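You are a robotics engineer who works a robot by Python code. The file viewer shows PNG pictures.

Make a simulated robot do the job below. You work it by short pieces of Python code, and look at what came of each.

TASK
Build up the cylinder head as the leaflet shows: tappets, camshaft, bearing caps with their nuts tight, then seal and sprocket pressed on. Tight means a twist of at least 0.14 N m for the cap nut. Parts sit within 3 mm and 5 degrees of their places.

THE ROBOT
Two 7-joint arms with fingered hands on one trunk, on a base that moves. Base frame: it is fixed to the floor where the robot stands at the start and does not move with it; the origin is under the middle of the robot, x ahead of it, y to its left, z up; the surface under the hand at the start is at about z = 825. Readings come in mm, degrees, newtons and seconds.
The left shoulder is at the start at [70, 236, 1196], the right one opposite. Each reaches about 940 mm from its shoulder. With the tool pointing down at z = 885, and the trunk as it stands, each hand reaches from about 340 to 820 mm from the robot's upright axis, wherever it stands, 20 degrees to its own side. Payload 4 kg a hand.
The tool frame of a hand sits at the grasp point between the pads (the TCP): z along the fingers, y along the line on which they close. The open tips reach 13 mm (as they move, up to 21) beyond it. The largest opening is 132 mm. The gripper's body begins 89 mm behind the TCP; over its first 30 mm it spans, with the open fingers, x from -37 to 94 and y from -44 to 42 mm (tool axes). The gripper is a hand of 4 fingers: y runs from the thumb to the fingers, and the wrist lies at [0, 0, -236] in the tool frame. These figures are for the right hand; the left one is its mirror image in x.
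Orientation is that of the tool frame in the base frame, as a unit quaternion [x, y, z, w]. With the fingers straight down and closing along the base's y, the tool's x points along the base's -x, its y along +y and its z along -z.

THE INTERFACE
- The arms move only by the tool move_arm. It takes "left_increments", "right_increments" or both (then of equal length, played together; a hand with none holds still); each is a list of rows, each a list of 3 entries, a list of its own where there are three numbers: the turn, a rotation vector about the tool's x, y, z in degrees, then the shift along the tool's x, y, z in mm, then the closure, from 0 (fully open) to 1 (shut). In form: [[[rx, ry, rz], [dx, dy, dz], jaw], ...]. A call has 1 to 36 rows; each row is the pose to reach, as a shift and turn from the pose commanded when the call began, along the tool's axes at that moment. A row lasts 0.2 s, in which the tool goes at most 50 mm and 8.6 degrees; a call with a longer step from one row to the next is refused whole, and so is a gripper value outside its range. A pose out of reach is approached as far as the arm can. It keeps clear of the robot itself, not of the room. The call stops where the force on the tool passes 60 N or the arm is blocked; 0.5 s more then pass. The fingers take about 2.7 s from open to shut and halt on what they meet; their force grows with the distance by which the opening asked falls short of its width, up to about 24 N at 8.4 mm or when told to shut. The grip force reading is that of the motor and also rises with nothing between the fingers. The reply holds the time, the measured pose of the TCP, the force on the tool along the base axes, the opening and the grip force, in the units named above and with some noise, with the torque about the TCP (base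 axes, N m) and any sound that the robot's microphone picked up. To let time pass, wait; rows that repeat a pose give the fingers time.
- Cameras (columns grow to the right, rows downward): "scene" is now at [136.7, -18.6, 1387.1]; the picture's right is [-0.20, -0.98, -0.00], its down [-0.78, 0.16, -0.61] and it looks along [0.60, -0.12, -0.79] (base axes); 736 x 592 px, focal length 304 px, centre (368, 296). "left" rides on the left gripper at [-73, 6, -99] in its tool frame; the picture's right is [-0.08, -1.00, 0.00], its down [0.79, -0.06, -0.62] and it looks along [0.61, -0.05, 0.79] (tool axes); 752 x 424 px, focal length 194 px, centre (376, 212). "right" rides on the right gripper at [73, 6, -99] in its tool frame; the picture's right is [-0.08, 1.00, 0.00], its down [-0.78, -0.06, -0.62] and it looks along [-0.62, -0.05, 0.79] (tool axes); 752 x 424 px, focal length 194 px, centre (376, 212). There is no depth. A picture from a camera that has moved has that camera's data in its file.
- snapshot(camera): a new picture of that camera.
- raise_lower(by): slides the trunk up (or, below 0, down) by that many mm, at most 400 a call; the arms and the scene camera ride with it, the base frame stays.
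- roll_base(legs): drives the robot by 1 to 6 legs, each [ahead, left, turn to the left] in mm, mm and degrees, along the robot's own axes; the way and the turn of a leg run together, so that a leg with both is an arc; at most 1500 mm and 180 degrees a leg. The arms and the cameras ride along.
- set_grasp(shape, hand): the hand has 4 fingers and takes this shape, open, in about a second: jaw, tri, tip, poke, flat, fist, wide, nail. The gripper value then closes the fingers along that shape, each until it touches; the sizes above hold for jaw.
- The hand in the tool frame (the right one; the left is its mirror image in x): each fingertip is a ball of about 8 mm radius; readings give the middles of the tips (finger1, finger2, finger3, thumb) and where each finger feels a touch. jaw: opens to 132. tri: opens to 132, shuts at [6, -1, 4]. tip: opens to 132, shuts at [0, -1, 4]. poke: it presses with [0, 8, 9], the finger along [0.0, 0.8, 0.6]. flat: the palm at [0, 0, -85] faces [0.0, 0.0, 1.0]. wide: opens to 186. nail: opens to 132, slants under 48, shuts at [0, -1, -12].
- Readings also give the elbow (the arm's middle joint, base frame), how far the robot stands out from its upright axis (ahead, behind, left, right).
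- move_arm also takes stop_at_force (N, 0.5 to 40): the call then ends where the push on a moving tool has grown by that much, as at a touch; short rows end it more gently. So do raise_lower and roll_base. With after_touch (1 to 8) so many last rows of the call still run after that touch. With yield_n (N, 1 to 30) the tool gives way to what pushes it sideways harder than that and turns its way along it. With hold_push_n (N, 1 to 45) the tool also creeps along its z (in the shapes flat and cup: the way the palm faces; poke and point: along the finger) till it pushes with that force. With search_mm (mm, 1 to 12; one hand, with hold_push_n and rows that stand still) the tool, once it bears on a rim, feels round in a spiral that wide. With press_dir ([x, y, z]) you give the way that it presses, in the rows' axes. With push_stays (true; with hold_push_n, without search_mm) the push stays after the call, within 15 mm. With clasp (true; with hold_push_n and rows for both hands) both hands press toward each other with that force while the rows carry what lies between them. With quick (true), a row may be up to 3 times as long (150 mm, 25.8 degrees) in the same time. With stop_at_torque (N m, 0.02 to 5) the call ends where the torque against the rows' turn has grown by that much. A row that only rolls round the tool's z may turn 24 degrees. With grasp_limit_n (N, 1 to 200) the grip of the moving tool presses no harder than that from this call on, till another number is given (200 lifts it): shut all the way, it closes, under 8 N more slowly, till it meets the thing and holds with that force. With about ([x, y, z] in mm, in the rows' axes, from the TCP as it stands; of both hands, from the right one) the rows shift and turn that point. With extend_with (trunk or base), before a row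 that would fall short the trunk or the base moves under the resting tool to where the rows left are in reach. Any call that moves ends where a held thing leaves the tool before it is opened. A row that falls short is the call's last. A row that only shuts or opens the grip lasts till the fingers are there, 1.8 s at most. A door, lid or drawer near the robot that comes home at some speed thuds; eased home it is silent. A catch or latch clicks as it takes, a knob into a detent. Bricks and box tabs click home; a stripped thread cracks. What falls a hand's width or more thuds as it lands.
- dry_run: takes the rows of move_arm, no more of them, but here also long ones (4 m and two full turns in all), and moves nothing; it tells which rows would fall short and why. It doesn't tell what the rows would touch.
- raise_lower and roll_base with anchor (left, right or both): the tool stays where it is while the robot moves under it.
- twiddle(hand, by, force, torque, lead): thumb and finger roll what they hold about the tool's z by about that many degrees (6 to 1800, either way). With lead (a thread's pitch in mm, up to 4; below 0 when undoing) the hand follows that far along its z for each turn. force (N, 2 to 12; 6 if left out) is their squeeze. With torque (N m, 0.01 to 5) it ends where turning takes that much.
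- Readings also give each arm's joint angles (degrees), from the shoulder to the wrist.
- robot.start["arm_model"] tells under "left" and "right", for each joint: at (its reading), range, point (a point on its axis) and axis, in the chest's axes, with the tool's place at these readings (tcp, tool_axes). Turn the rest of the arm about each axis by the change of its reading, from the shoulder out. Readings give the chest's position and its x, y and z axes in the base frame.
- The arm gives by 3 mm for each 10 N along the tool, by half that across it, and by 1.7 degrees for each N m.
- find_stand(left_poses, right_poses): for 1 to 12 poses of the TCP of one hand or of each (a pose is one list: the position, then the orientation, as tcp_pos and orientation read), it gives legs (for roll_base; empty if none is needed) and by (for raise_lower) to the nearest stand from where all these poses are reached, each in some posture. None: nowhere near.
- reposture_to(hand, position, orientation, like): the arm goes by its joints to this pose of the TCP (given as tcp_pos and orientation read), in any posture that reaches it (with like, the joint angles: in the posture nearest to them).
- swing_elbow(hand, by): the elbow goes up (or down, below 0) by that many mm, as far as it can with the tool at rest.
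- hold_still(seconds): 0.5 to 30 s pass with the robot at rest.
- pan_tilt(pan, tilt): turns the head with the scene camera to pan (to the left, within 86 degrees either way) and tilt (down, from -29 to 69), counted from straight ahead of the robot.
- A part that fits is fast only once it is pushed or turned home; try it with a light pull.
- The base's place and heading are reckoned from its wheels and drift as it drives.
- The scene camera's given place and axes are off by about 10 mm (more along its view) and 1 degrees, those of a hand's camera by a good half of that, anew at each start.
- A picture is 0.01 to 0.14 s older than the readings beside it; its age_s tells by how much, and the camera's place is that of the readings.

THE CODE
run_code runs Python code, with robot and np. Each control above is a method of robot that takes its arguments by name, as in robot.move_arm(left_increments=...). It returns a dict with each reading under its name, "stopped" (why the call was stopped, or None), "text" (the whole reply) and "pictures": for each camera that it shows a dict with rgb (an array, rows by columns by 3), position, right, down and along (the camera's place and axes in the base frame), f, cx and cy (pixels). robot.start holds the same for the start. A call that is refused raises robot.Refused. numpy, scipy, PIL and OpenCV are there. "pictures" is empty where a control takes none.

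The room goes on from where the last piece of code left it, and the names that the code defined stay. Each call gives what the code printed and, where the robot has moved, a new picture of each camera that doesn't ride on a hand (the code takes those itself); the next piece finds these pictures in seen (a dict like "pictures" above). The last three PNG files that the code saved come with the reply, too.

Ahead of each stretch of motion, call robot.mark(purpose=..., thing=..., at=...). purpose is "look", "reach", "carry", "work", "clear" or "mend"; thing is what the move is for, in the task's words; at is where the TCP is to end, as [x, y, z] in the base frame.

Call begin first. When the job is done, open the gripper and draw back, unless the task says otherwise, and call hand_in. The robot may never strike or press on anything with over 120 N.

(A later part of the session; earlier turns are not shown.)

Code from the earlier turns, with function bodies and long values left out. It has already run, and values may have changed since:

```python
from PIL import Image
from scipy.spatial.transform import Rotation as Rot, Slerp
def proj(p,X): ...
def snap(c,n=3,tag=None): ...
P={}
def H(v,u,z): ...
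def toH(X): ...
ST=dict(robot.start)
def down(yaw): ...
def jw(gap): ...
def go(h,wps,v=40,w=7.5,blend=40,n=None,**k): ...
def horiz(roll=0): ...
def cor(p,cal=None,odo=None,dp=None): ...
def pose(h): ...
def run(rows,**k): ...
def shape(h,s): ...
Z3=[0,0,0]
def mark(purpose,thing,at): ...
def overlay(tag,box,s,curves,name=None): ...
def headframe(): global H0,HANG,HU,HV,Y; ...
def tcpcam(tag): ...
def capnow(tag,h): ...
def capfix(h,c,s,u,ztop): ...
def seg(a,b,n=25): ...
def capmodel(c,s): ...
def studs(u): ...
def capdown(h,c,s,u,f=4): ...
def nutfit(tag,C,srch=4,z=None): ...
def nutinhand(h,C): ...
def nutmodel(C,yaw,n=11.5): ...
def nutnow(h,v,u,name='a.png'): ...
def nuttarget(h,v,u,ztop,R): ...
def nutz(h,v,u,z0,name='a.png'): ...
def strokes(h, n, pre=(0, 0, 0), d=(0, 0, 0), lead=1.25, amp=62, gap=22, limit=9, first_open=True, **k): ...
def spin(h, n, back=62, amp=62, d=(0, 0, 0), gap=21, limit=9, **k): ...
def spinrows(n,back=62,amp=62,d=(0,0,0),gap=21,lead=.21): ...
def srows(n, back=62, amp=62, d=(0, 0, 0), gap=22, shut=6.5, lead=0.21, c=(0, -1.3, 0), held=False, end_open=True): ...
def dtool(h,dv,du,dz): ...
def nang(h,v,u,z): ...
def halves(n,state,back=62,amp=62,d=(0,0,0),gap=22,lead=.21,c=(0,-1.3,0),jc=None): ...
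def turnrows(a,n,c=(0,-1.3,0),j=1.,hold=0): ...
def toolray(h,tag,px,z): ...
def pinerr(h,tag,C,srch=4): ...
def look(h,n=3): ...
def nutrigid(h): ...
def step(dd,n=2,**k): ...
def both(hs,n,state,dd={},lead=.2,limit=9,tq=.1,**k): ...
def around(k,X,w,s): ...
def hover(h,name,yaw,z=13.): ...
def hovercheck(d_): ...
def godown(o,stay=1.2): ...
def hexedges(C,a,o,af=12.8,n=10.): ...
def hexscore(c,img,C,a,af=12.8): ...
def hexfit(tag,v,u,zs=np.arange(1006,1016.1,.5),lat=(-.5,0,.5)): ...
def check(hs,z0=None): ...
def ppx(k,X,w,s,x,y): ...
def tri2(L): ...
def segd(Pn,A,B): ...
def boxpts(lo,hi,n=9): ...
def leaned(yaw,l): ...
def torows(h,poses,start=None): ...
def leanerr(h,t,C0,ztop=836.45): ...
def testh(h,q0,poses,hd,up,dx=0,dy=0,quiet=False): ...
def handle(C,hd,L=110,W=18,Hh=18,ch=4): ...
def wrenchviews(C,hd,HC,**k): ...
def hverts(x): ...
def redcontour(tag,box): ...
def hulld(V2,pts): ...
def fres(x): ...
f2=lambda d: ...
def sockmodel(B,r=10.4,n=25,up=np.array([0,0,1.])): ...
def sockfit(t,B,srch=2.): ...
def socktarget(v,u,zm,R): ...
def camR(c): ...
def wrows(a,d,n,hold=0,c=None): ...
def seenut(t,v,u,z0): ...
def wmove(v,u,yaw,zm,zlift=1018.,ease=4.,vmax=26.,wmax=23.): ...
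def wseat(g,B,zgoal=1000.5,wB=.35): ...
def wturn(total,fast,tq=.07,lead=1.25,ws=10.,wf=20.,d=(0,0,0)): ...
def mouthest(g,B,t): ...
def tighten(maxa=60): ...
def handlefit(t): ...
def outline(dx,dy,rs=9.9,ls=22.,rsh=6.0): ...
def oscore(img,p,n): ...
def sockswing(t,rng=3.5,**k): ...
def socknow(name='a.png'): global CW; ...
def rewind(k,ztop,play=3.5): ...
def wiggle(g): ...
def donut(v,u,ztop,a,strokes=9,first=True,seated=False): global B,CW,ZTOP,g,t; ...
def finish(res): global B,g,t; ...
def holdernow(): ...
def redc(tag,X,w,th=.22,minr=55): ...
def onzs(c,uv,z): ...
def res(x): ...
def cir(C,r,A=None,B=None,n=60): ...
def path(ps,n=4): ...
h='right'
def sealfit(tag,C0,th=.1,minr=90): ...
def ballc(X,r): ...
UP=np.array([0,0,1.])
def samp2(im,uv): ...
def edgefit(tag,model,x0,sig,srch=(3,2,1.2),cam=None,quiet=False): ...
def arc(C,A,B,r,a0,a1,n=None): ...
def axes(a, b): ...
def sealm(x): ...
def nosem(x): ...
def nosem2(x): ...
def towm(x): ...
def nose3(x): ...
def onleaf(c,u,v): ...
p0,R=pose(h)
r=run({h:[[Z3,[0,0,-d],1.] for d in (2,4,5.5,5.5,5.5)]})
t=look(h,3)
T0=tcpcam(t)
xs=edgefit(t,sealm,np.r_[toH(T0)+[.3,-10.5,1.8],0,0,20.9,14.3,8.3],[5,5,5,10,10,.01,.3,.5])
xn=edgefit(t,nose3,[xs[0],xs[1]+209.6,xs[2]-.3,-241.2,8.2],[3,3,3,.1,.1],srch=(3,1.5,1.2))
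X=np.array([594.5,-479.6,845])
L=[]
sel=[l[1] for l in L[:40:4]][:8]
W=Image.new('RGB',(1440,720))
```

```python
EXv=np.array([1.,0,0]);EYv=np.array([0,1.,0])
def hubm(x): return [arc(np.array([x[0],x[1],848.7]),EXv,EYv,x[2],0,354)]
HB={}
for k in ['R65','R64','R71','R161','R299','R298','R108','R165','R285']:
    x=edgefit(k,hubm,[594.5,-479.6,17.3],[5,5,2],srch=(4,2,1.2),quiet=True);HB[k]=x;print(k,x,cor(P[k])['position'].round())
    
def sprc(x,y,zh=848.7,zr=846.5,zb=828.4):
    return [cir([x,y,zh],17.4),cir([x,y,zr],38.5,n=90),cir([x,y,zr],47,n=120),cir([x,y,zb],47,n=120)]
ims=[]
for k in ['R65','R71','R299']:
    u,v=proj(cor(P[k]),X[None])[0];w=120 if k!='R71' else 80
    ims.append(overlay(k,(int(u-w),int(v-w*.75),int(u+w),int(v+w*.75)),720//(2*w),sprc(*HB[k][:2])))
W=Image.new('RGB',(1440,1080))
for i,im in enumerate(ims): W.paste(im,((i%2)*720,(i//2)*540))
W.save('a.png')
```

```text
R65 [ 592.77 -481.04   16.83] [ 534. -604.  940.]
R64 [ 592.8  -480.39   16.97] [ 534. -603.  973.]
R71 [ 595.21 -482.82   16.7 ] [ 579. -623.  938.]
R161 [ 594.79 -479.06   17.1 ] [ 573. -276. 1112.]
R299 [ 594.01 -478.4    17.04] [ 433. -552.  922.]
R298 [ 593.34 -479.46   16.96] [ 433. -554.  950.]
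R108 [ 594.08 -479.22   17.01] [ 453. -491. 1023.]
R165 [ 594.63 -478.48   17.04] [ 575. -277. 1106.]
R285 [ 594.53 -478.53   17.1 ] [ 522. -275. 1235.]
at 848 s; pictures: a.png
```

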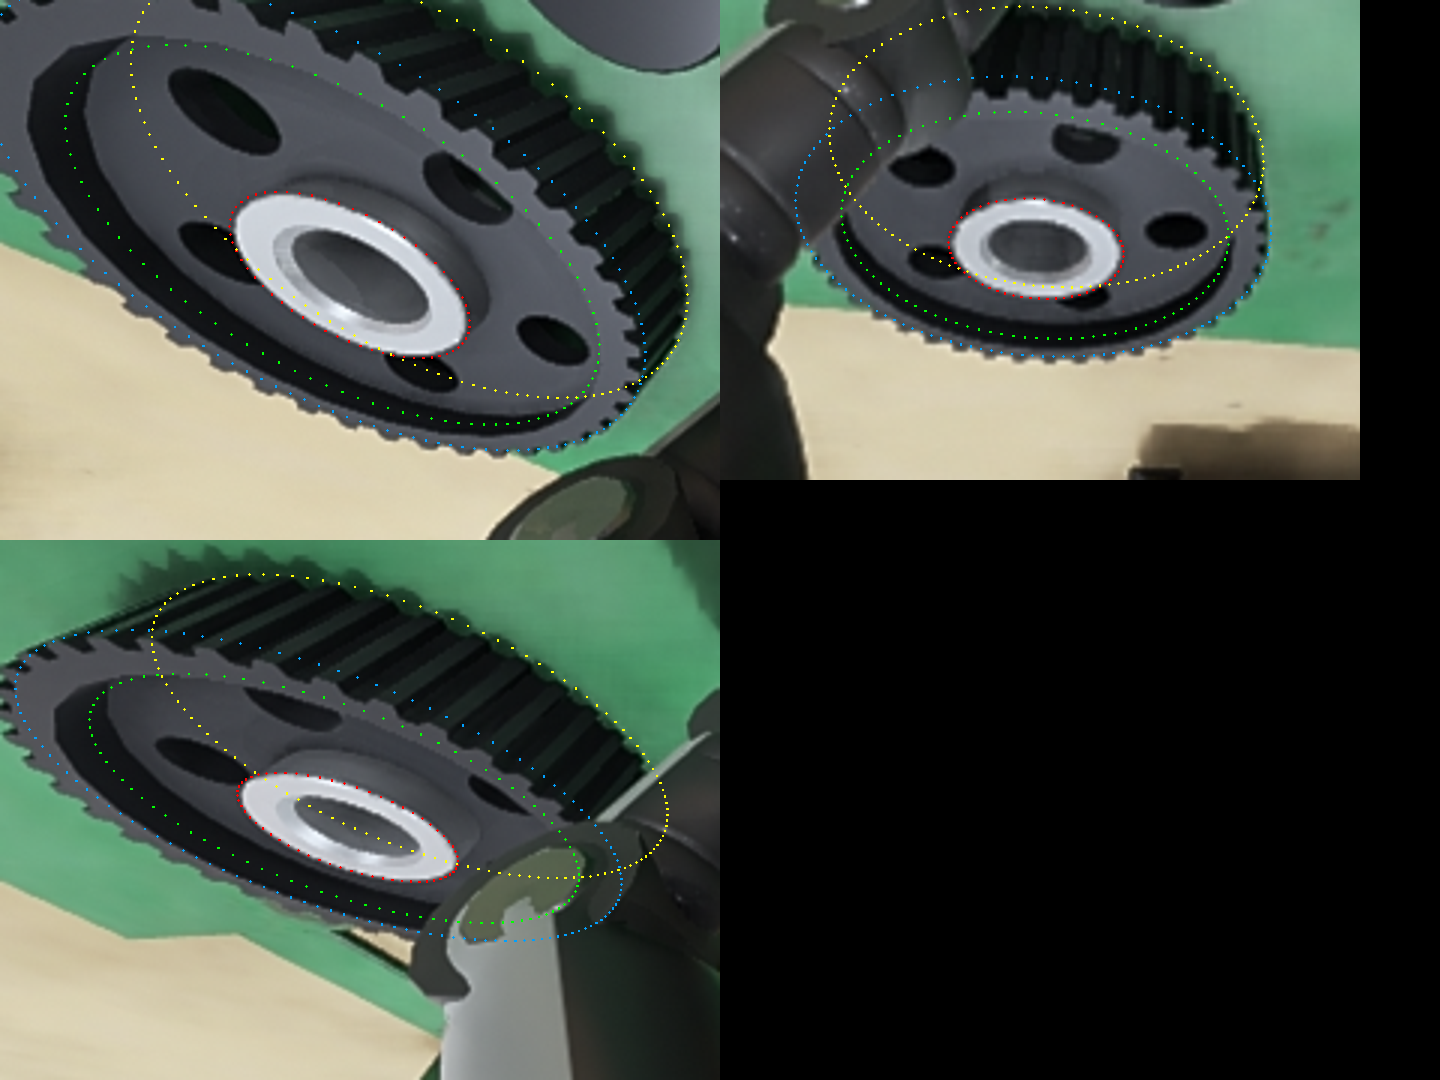

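```python
p0,R=pose(h)
mark('clear','seal',H(0,-255,979))
r=run({h:[[Z3,[0,0,0.],jw(46)]]})
SP=np.array([594.4,-479.3])
tgt=np.array([SP[0],SP[1],888.])
mark('reach','sprocket',[SP[0],SP[1],843])
r=go(h,[(H(-.5,-222,978.5),horiz(-90),jw(47)),(H(0,-275,979),horiz(-90),jw(70)),(H(30,-345,955),down(86.4)*Rot.from_euler('y',-42,degrees=True),jw(105)),(tgt+[0,0,22],down(86.4),0.),(tgt,down(86.4),0.)],v=35,w=7,blend=35)
shape(h,'jaw')
t=look(h,3); T0=tcpcam(t);R=pose(h)[1];c=cor(P[t]);print(t,T0,ST['right_fingertips'])
x=edgefit(t,hubm,[594.5,-479.6,17.],[5,5,2],srch=(4,2,1.2))
Image.fromarray(P[t]['rgb']).resize((1504,848),Image.BICUBIC).save('b.png')
```

```text
[right] t=850.8 pos [ 487.3  -304.65  977.3 ] (meas [ 0.2  -0.15  0.1 ]) H [  -0.94 -200.16  977.3 ] yaw 86.4 z [0.063, 0.998, -0.003] F [0.0, -1.7, 0.6] T [0.0, 0.01, 0.02] gap 43.4 grip 0.0 q [31, 68, -95, 77, 44, 67, -20]
   > left_mean force: [-0.03, 0.01, 0.15]
   > right_mean force: [-0.12, -0.58, -0.3]
   > right_touch: [-, [-2.5, 27.1, -3.1], -, -]
[right] t=855.1 pos [ 594.35 -480.15  888.9 ] (meas [-0.05 -0.85  0.9 ]) H [ 116.76 -368.71  888.9 ] yaw 86.6 z [0.0, 0.003, -1.0] F [-0.3, -0.8, 0.1] T [-0.01, 0.02, 0.0] gap 127.5 grip 0.1 q [85, 63, -120, 82, -55, 2, -54]
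R309 [ 595.69 -480.62  888.77] [[23.4, 74.8, 4.6], [0.2, 74.4, 5.2], [-22.9, 74.9, 5.3], [0.1, -75.8, 3.2]]
fit [595.35, -478.33, 16.88] rms px 0.35 n 59 / 59
at 856 s; pictures: scene, b.png
```

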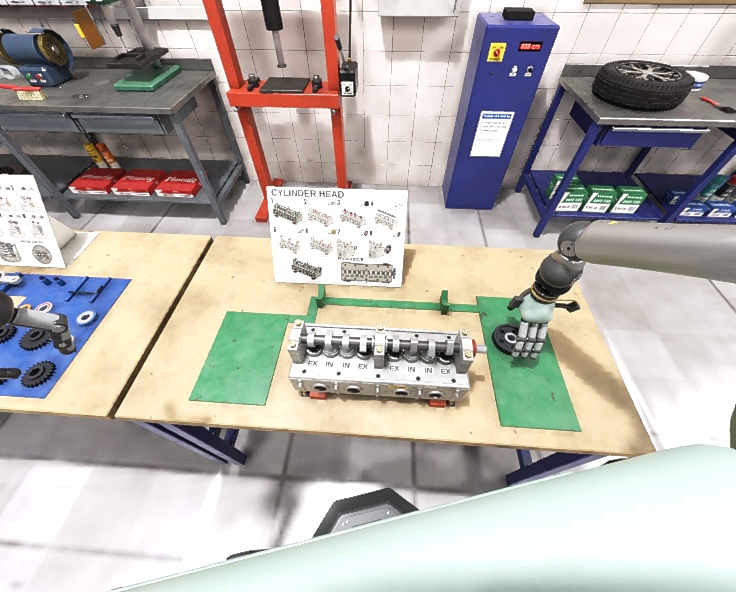

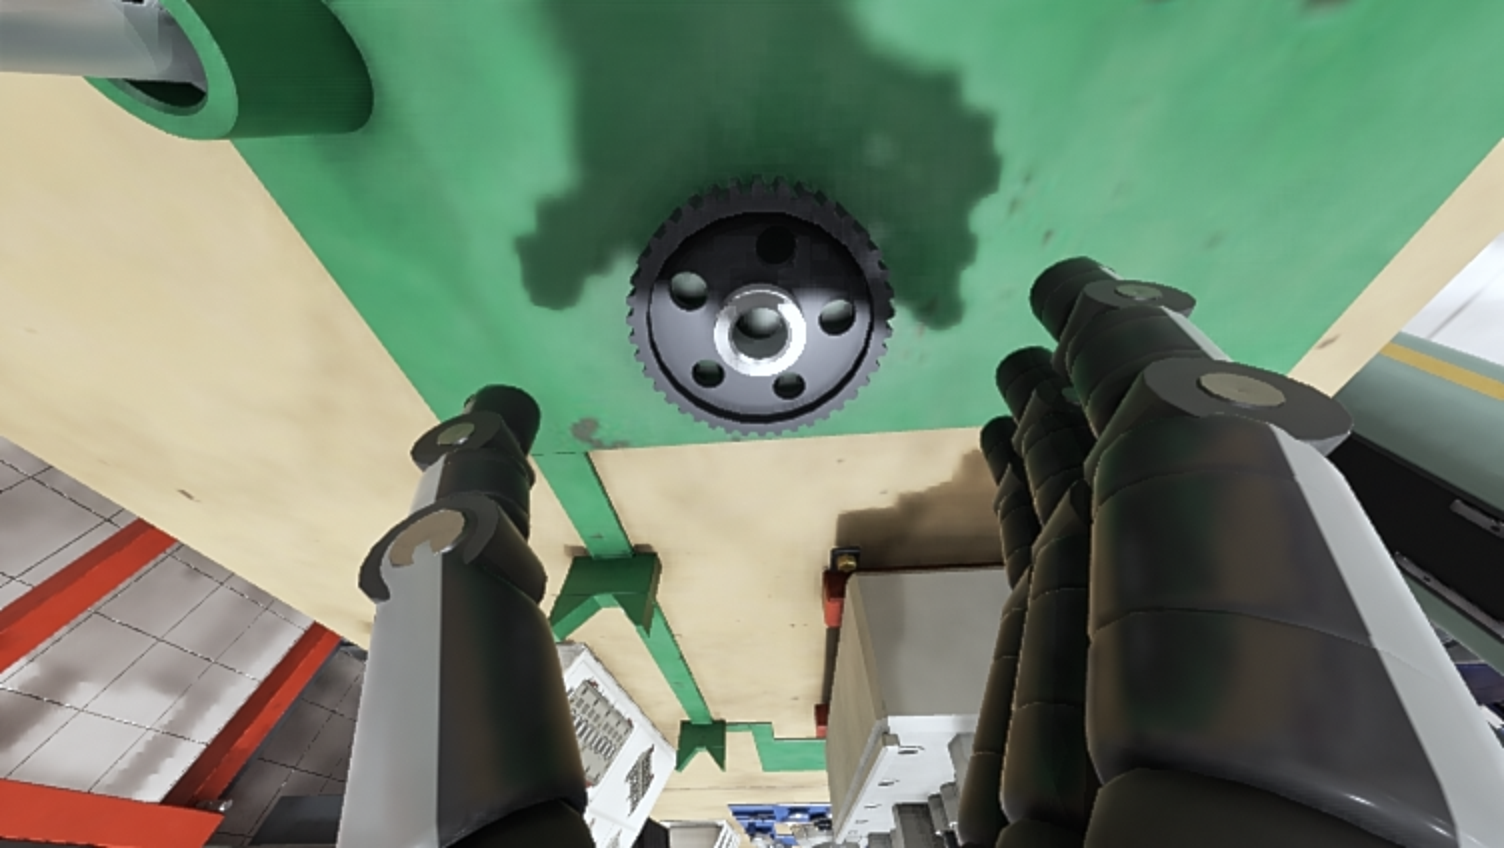

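```python
p,R=pose(h)
tgt=np.array([p[0]-1.6,p[1]+1.1,844.])
mark('reach','sprocket',tgt)
r=go(h,[(tgt+[0,0,12],down(86.4),jw(110)),(tgt,down(86.4),jw(104))],v=15,blend=10)
t=look(h,2); T0=tcpcam(t);R=pose(h)[1];c=cor(P[t]);print(t,T0,ST['right_fingertips'])
x=edgefit(t,hubm,[595.3,-478.5,17.],[5,5,2],srch=(4,2,1.2))
tp=np.array(ST['right_fingertips']);print(T0+R.apply((tp[1]+tp[3])/2+[-1.2,-.9,-2.5]))
Image.fromarray(P[t]['rgb']).resize((1504,848),Image.BICUBIC).save('b.png')
```

```text
[right] t=857.4 pos [ 593.18 -479.46  842.7 ] (meas [ 0.42 -0.24 -1.3 ]) H [ 115.55 -368.09  842.7 ] yaw 86.3 z [-0.001, -0.002, -1.0] F [-0.2, 0.3, 0.4] T [-0.02, -0.02, -0.02] gap 107.8 grip 4.4 q [79, 59, -120, 77, -50, 2, -54]
R310 [ 594.23 -479.95  843.14] [[23.0, 61.5, 5.1], [0.1, 60.7, 4.7], [-23.6, 60.4, 5.2], [0.1, -63.8, 4.3]]
fit [595.56, -479.76, 16.83] rms px 0.37 n 54 / 59
[ 596.74 -479.01  841.14]
at 857 s; pictures: scene, b.png
```

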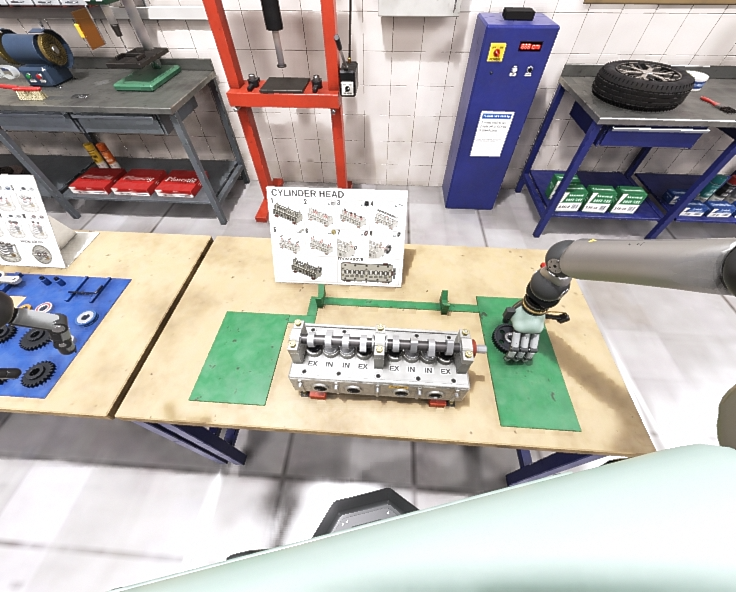

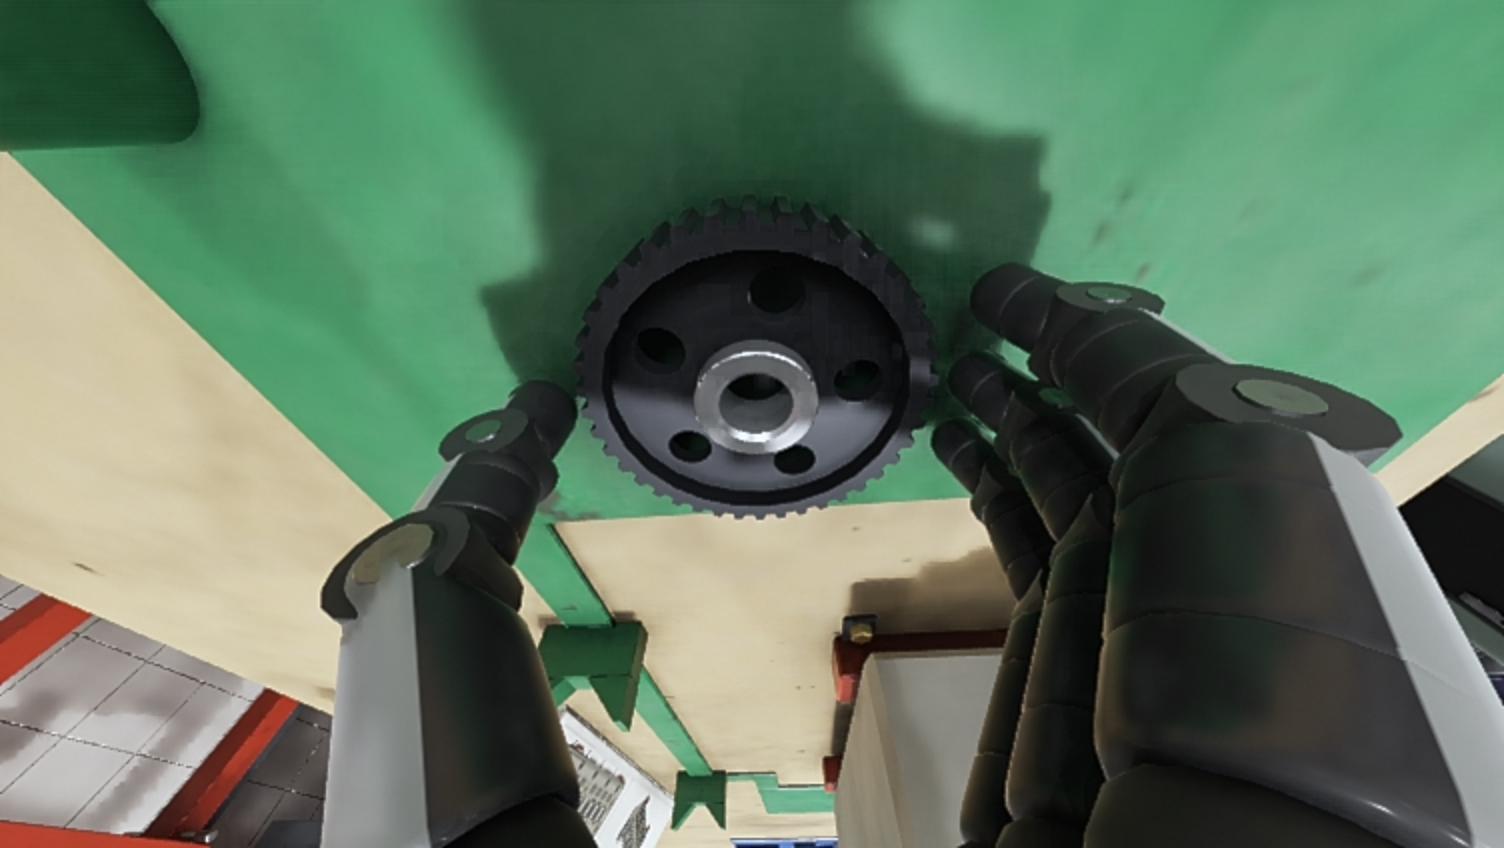

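```python
r=run({h:[[Z3,Z3,1.]]*2},grasp_limit_n=200)
print(ST['right_fingertips'])
mark('carry','sprocket',H(0,-229,980.5))
r=run({h:[[Z3,[0,0,-d],1.] for d in (3,10,20,28)]})
t=look(h,3); T0=tcpcam(t);R=pose(h)[1];c=cor(P[t]);print(t,T0,ST['right_fingertips'])
Image.fromarray(P[t]['rgb']).resize((1504,848),Image.BICUBIC).save('b.png')
```

```text
[right] t=859.0 pos [ 593.59 -479.68  842.15] (meas [ 0.41 -0.22 -0.55]) H [ 115.97 -368.28  842.15] yaw 86.2 z [-0.002, -0.002, -1.0] F [0.6, -0.2, -0.8] T [0.01, 0.05, -0.05] gap 79.0 grip 24.2 q [79, 59, -120, 77, -50, 2, -54]
   > left_mean force: [-0.03, 0.08, -0.1]
   > right_mean force: [-0.22, 0.05, 0.03]
   > right_touch: [[20.4, 39.7, 4.3], [0.9, 45.2, 4.3], [-20.1, 39.9, 5.2], [0.2, -48.0, 2.5]]
[[23.0, 45.1, 5.0], [-0.3, 49.7, 4.9], [-23.3, 45.1, 4.4], [-0.1, -53.7, 2.5]]
[right] t=860.2 pos [ 592.47 -479.96  870.37] (meas [-1.17 -0.34  0.23]) H [ 114.87 -368.63  870.37] yaw 86.2 z [-0.002, -0.003, -1.0] F [-0.6, 0.4, -3.4] T [-0.05, 0.0, -0.02] gap 78.5 grip 24.0 q [84, 61, -122, 82, -53, 2, -52]
   > right_touch: [[20.8, 40.4, 4.9], [0.5, 45.1, 5.7], [-19.6, 39.8, 4.8], [0.0, -48.4, 1.2]]
R311 [ 593.24 -478.58  869.74] [[23.0, 45.1, 5.0], [-0.3, 49.7, 4.9], [-23.3, 45.1, 4.4], [-0.1, -53.7, 2.5]]
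at 860 s; pictures: scene, b.png
```

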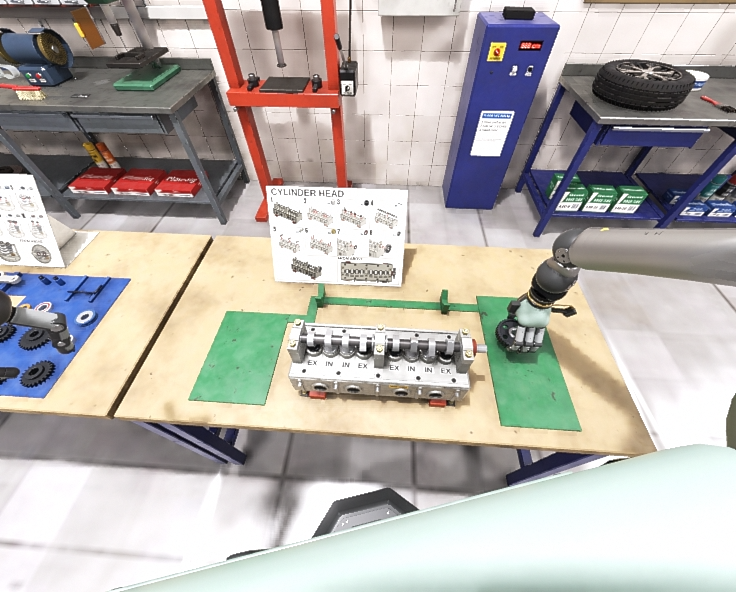

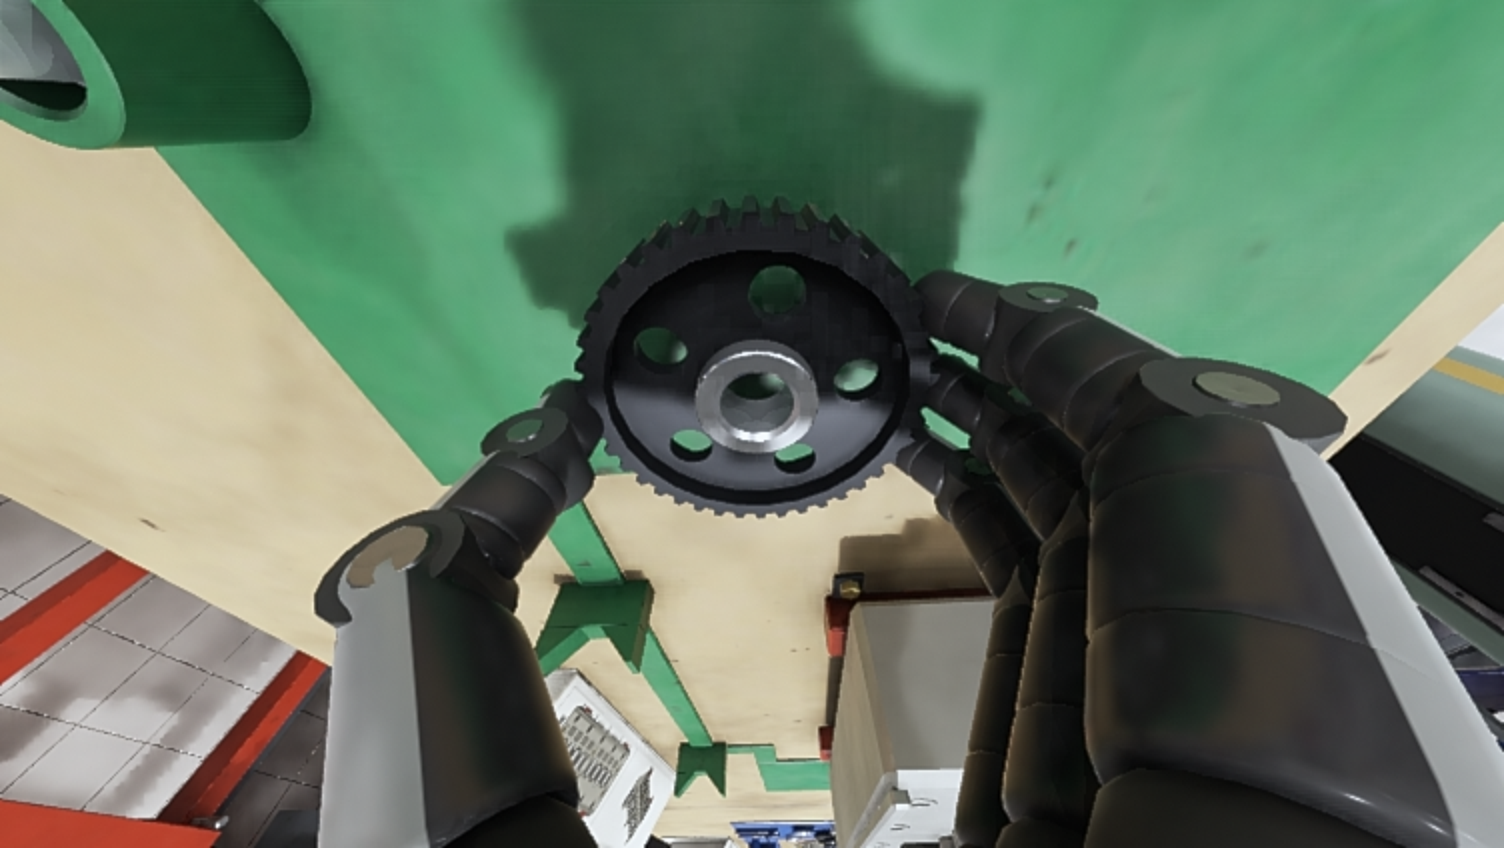

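```python
tSp0=t
p,R=pose(h)
mark('carry','sprocket',H(-1.4,-229,978.3))
r=go(h,[(H(85,-366,912),down(86.4)*Rot.from_euler('y',-8,degrees=True),None),(H(15,-345,962),down(86.4)*Rot.from_euler('y',-48,degrees=True),None),(H(-1.4,-298,978.5),horiz(-90),None),(H(-1.4,-260,978.5),horiz(-90),None)],v=25,w=6.,blend=35)
t=look(h,3); T0=tcpcam(t);R=pose(h)[1];c=cor(P[t]);print(t,toH(T0),ST['right_fingertips'])
Image.fromarray(P[t]['rgb']).resize((1504,848),Image.BICUBIC).save('b.png')
ps=snap('scene',4,'sS3');im=Image.fromarray(ps['rgb']).crop((440,310,560,400)).resize((1200,900),Image.BICUBIC);im.save('a.png')
```

```text
[right] t=864.5 pos [ 483.37 -364.82  979.  ] (meas [ 0.23 -0.48  0.5 ]) H [  -1.14 -260.46  979.  ] yaw 86.5 z [0.061, 0.998, 0.001] F [0.7, 0.1, -4.8] T [-0.03, 0.03, 0.01] gap 78.1 grip 24.0 q [18, 67, -80, 67, 54, 78, -9]
   > right_touch: [[19.0, 40.0, 4.4], [0.8, 45.2, 5.0], [-20.3, 40.0, 5.5], [-0.9, -47.7, 1.9]]
R312 [   0.82 -259.91  977.26] [[23.0, 45.1, 5.0], [-0.3, 49.7, 4.9], [-23.3, 45.1, 4.4], [-0.1, -53.7, 2.5]]
at 864 s; pictures: scene, b.png, a.png
```

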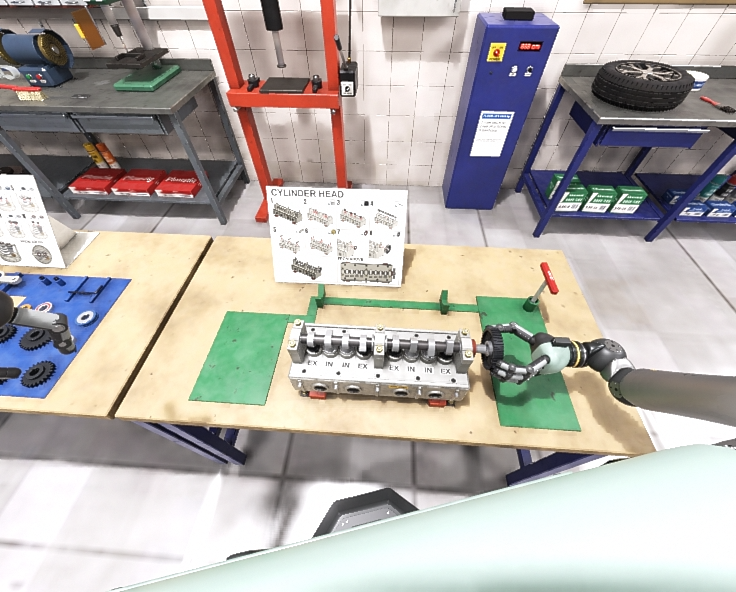

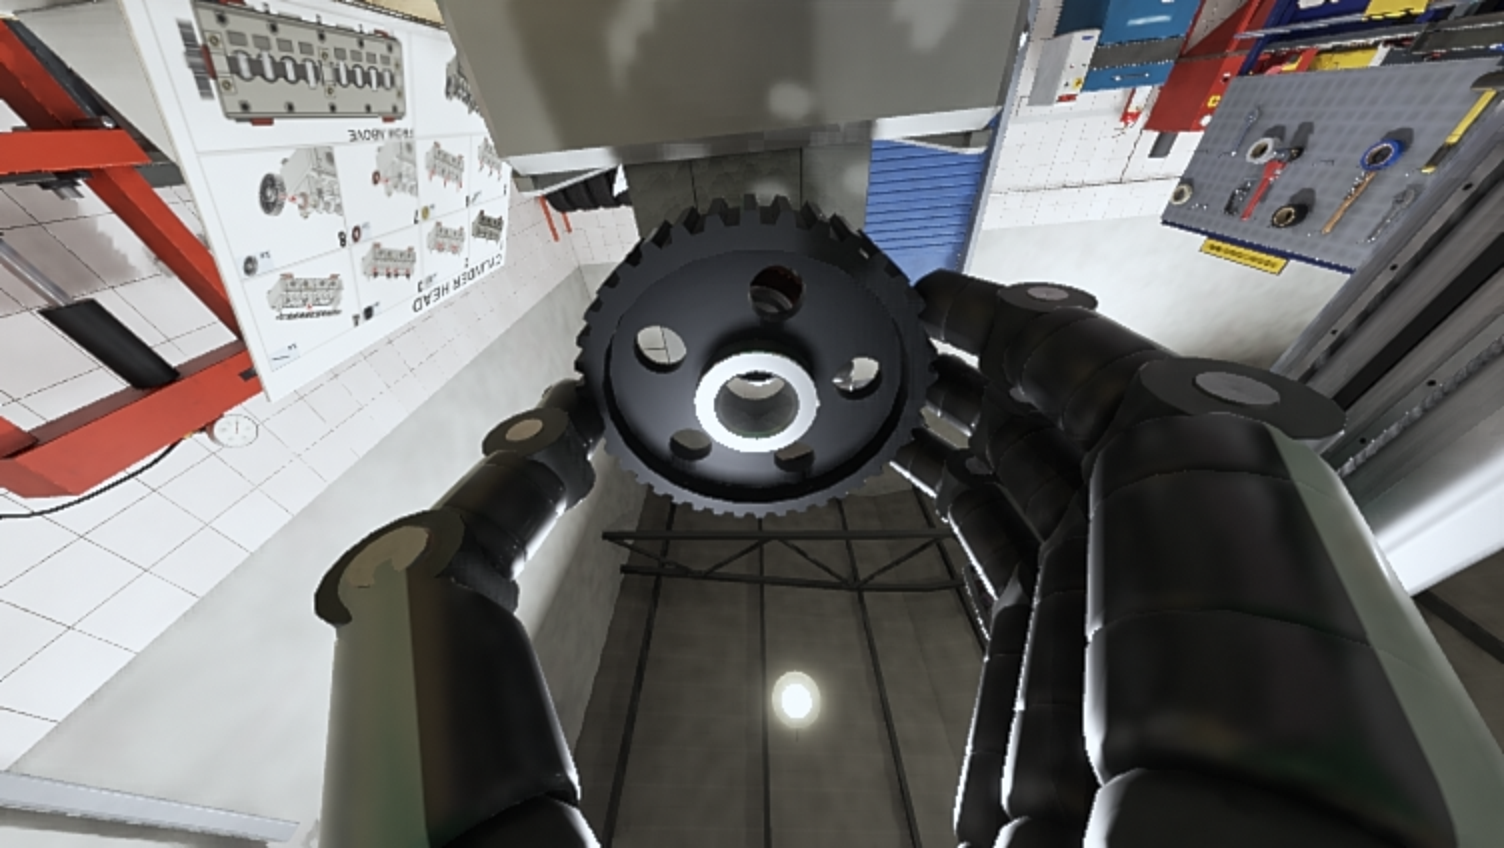

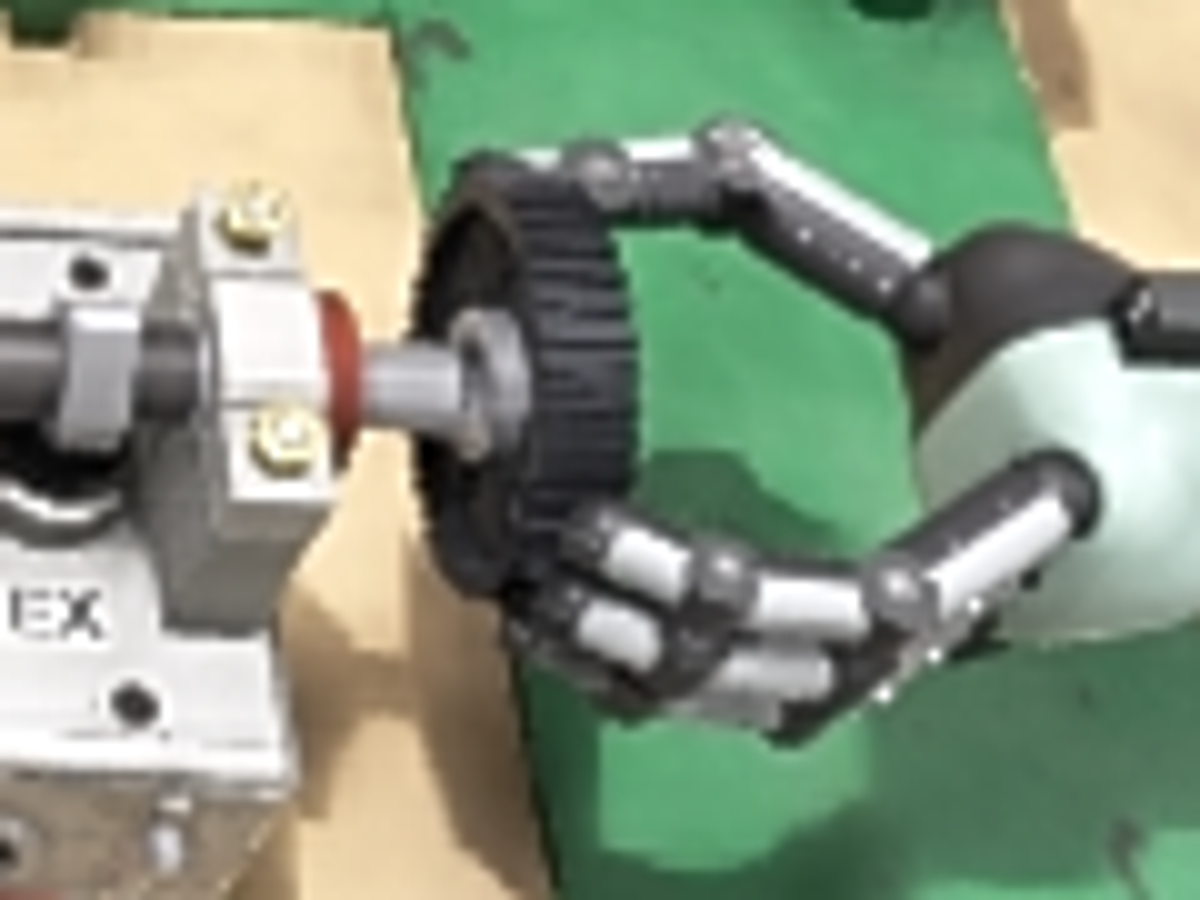

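```python
def sprm(x):
    v,u,z,a,b,rh,rr=x;N,A,B=axes(a,b);C=H(v,u,z)
    return [arc(C,A,B,rh,0,354),arc(C,A,B,rr,30,150),arc(C,A,B,rr,210,330)]
def sprfit(t):
    T0=toH(tcpcam(t));return edgefit(t,sprm,[T0[0]+1.3,T0[1]-5,T0[2]+.6,0,0,17.,39.5],[3,3,3,5,5,.02,1],srch=(3,2,1.2))
xp=sprfit(t)
def headm(x):
    v,u,z=x;w=39.7
    L=lambda a,b,n=10:np.array([H(*(np.array(a)+(np.array(b)-np.array(a))*s+[v,u,z-980.5])) for s in np.linspace(0,1,n)])
    return [L([w,-202.4,934],[w,-202.4,948],8),L([-w,-202.4,934],[-w,-202.4,948],8),arc(H(v,u-241.2,z),HV,UP,8.2,55,125),arc(H(v,u-239.2,z),HV,UP,10,55,125),arc(H(v,u-212.7,z),HV,UP,14,230,310),arc(H(v,u-213.6,z),HV,UP,20.9,230,310)]
N,A,B=axes(*xp[3:5])
overlay(t,(300,60,460,270),7,sprm(xp)+[arc(H(*xp[:3])+N*19,A,B,10.3,0,180)]+headm([1.,.5,978.6]),'a.png')
overlay('R303',(300,60,460,270),7,headm([.6,.5,978.6]),'b.png')
```

```text
fit [1.84, -263.39, 978.95, 0.34, -0.87, 17.0, 40.91] rms px 0.26 n 99 / 99
at 864 s; pictures: a.png, b.png
```

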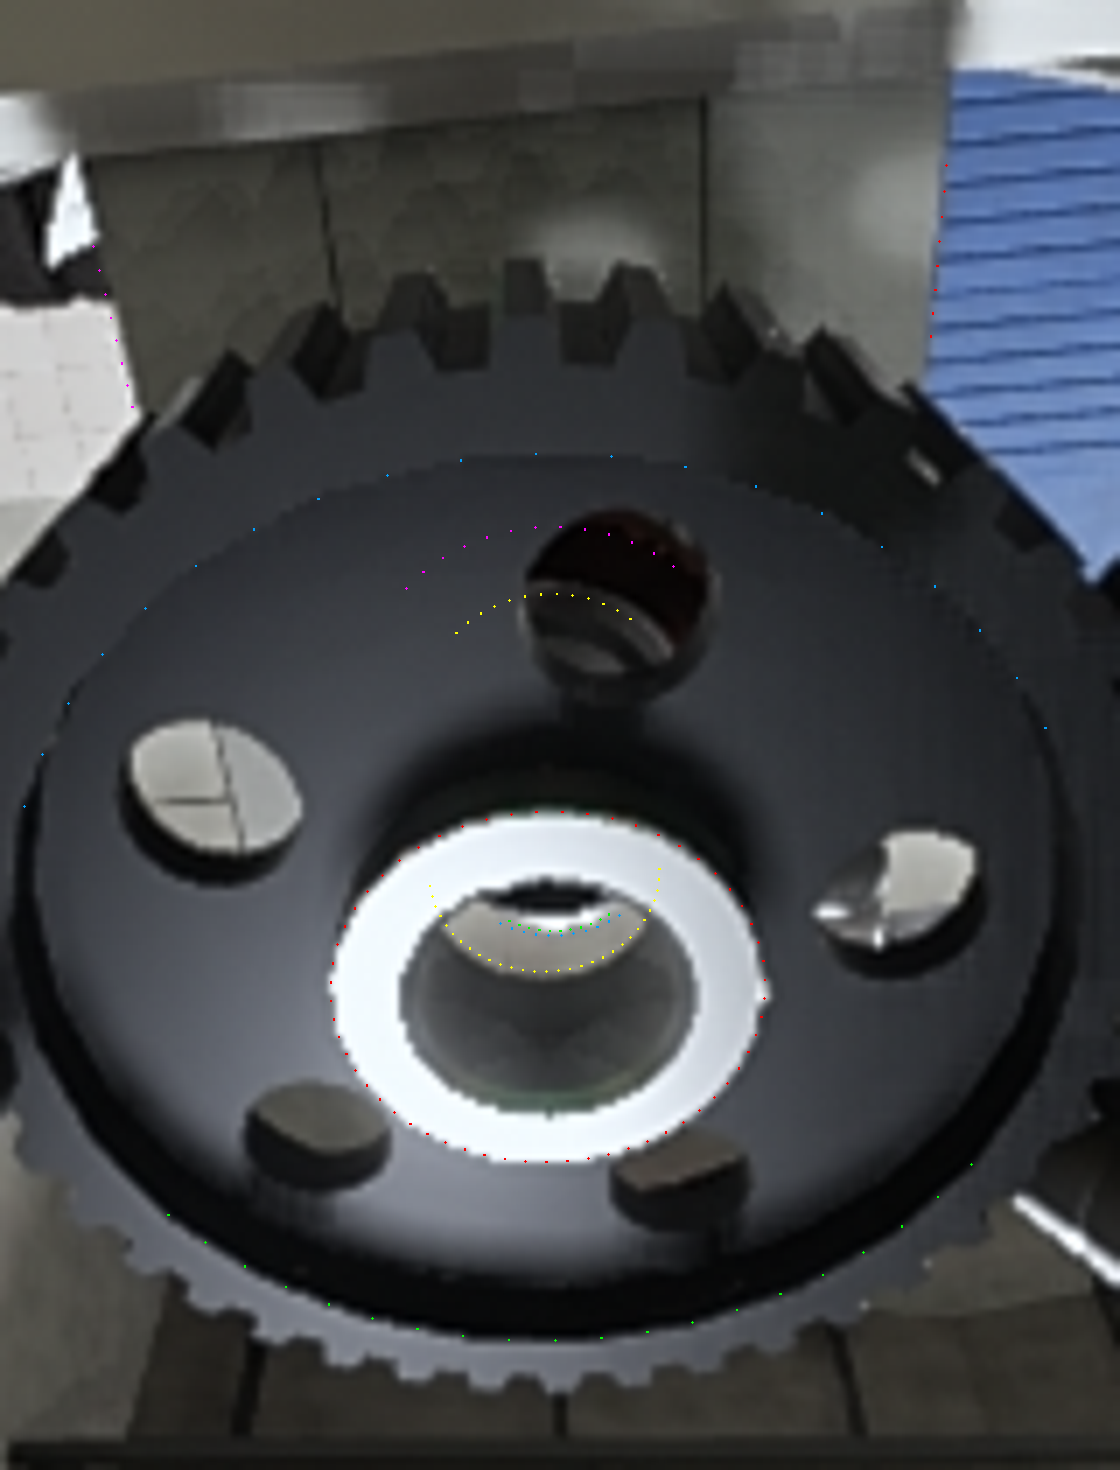

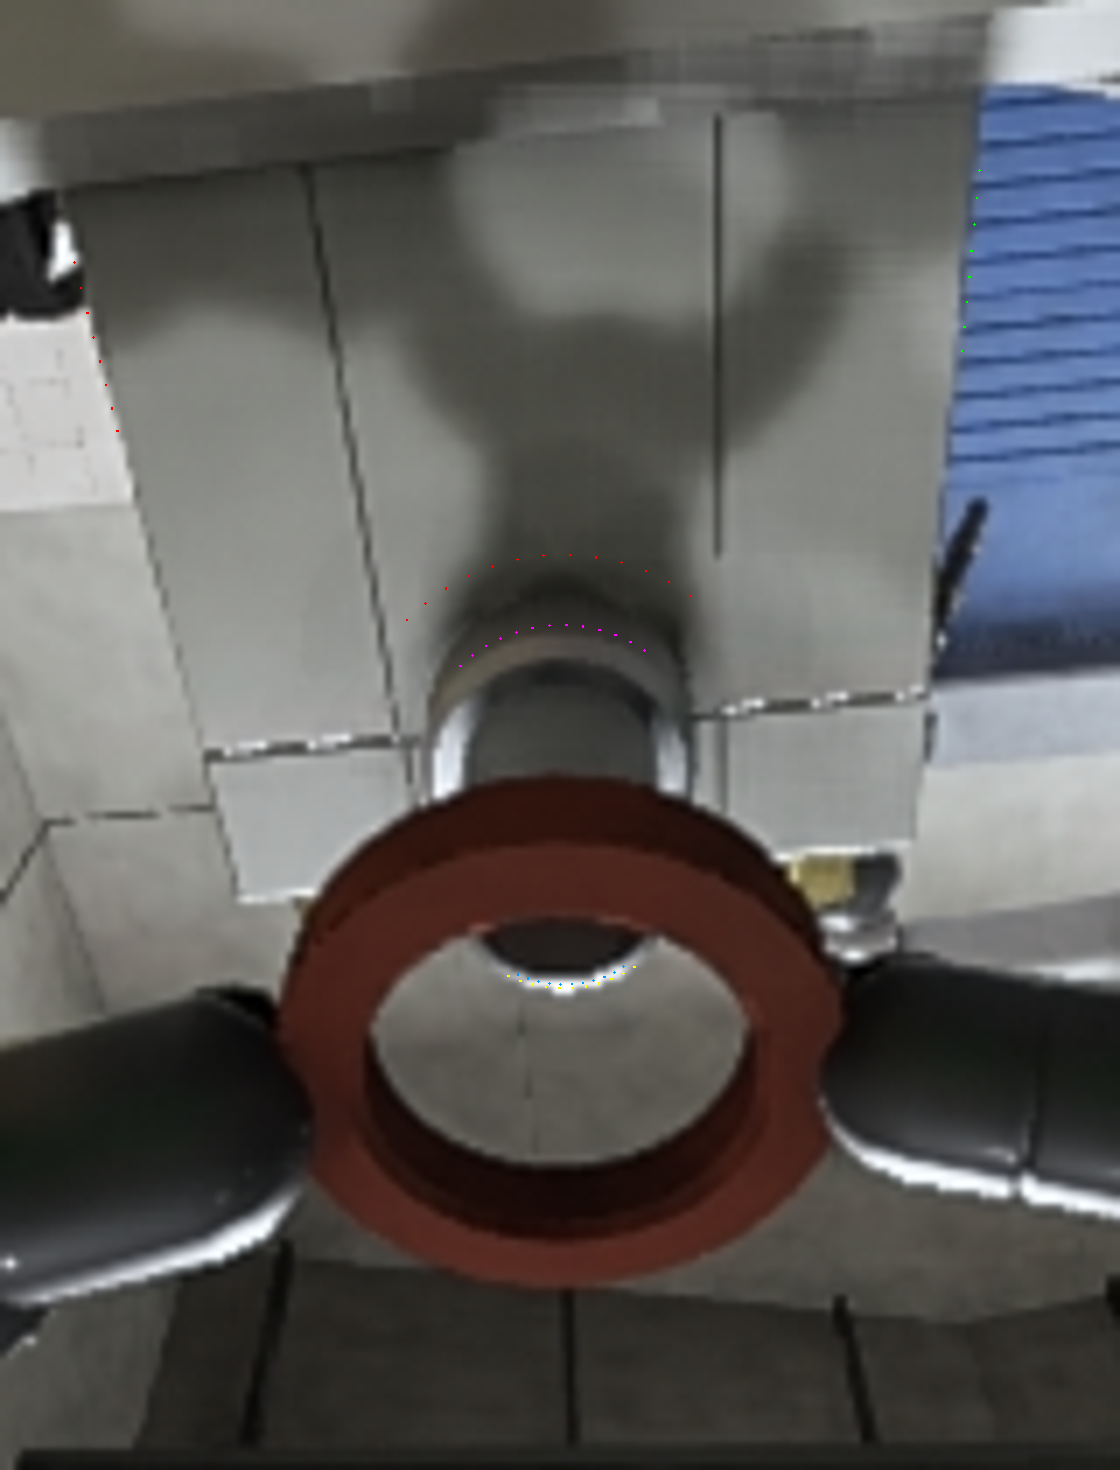

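```python
p,R=pose(h)
mark('work','sprocket',p+HU*31-HV*1.-UP*.9)
rows=[[Z3,dtool(h,-1.,du,-.9).tolist(),1.] for du in (2.,4.5,7,9.5,12,15,18.5,22,25.5,28.5,31,33)]
r=run({h:rows},stop_at_force=8)
t=look(h,3); T0=tcpcam(t);R=pose(h)[1];c=cor(P[t]);print(t,toH(T0),ST['right_fingertips'])
xp=sprfit(t)
overlay(t,(280,60,480,270),6,sprm(xp),'b.png')
ps=snap('scene',4,'sS4');im=Image.fromarray(ps['rgb']).crop((440,310,560,400)).resize((1200,900),Image.BICUBIC);im.save('a.png')
```

```text
[right] t=867.6 pos [ 483.7 -338.7  978.1] (meas [0. 0. 0.]) H [  -2.43 -234.37  978.1 ] yaw 86.8 z [0.055, 0.998, -0.001] F [-0.3, -2.5, -5.1] T [0.01, 0.02, 0.05] gap 78.1 grip 24.1 q [25, 68, -89, 72, 50, 73, -14]
   > right_touch: [[20.0, 40.9, 5.0], [-0.1, 45.3, 5.4], [-20.1, 39.9, 5.0], [-0.8, -47.7, 1.6]]
   > heard: snap
   > stopped in row 12 (right hand): the force on the tool changed by as much as was asked; the commanded pose now lies on the row's line, as far along as the tool got
   STOPPED stopped in row 12 (right hand): the force on the tool changed by as much as was asked; the commanded pose now lies on the row's line, as far along as the tool got
R313 [  -1.05 -233.79  975.89] [[23.0, 45.1, 5.0], [-0.3, 49.7, 4.9], [-23.3, 45.1, 4.4], [-0.1, -53.7, 2.5]]
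fit [-0.06, -237.55, 977.3, -0.09, -0.46, 17.0, 40.87] rms px 0.27 n 99 / 99
at 868 s; pictures: scene, b.png, a.png
```

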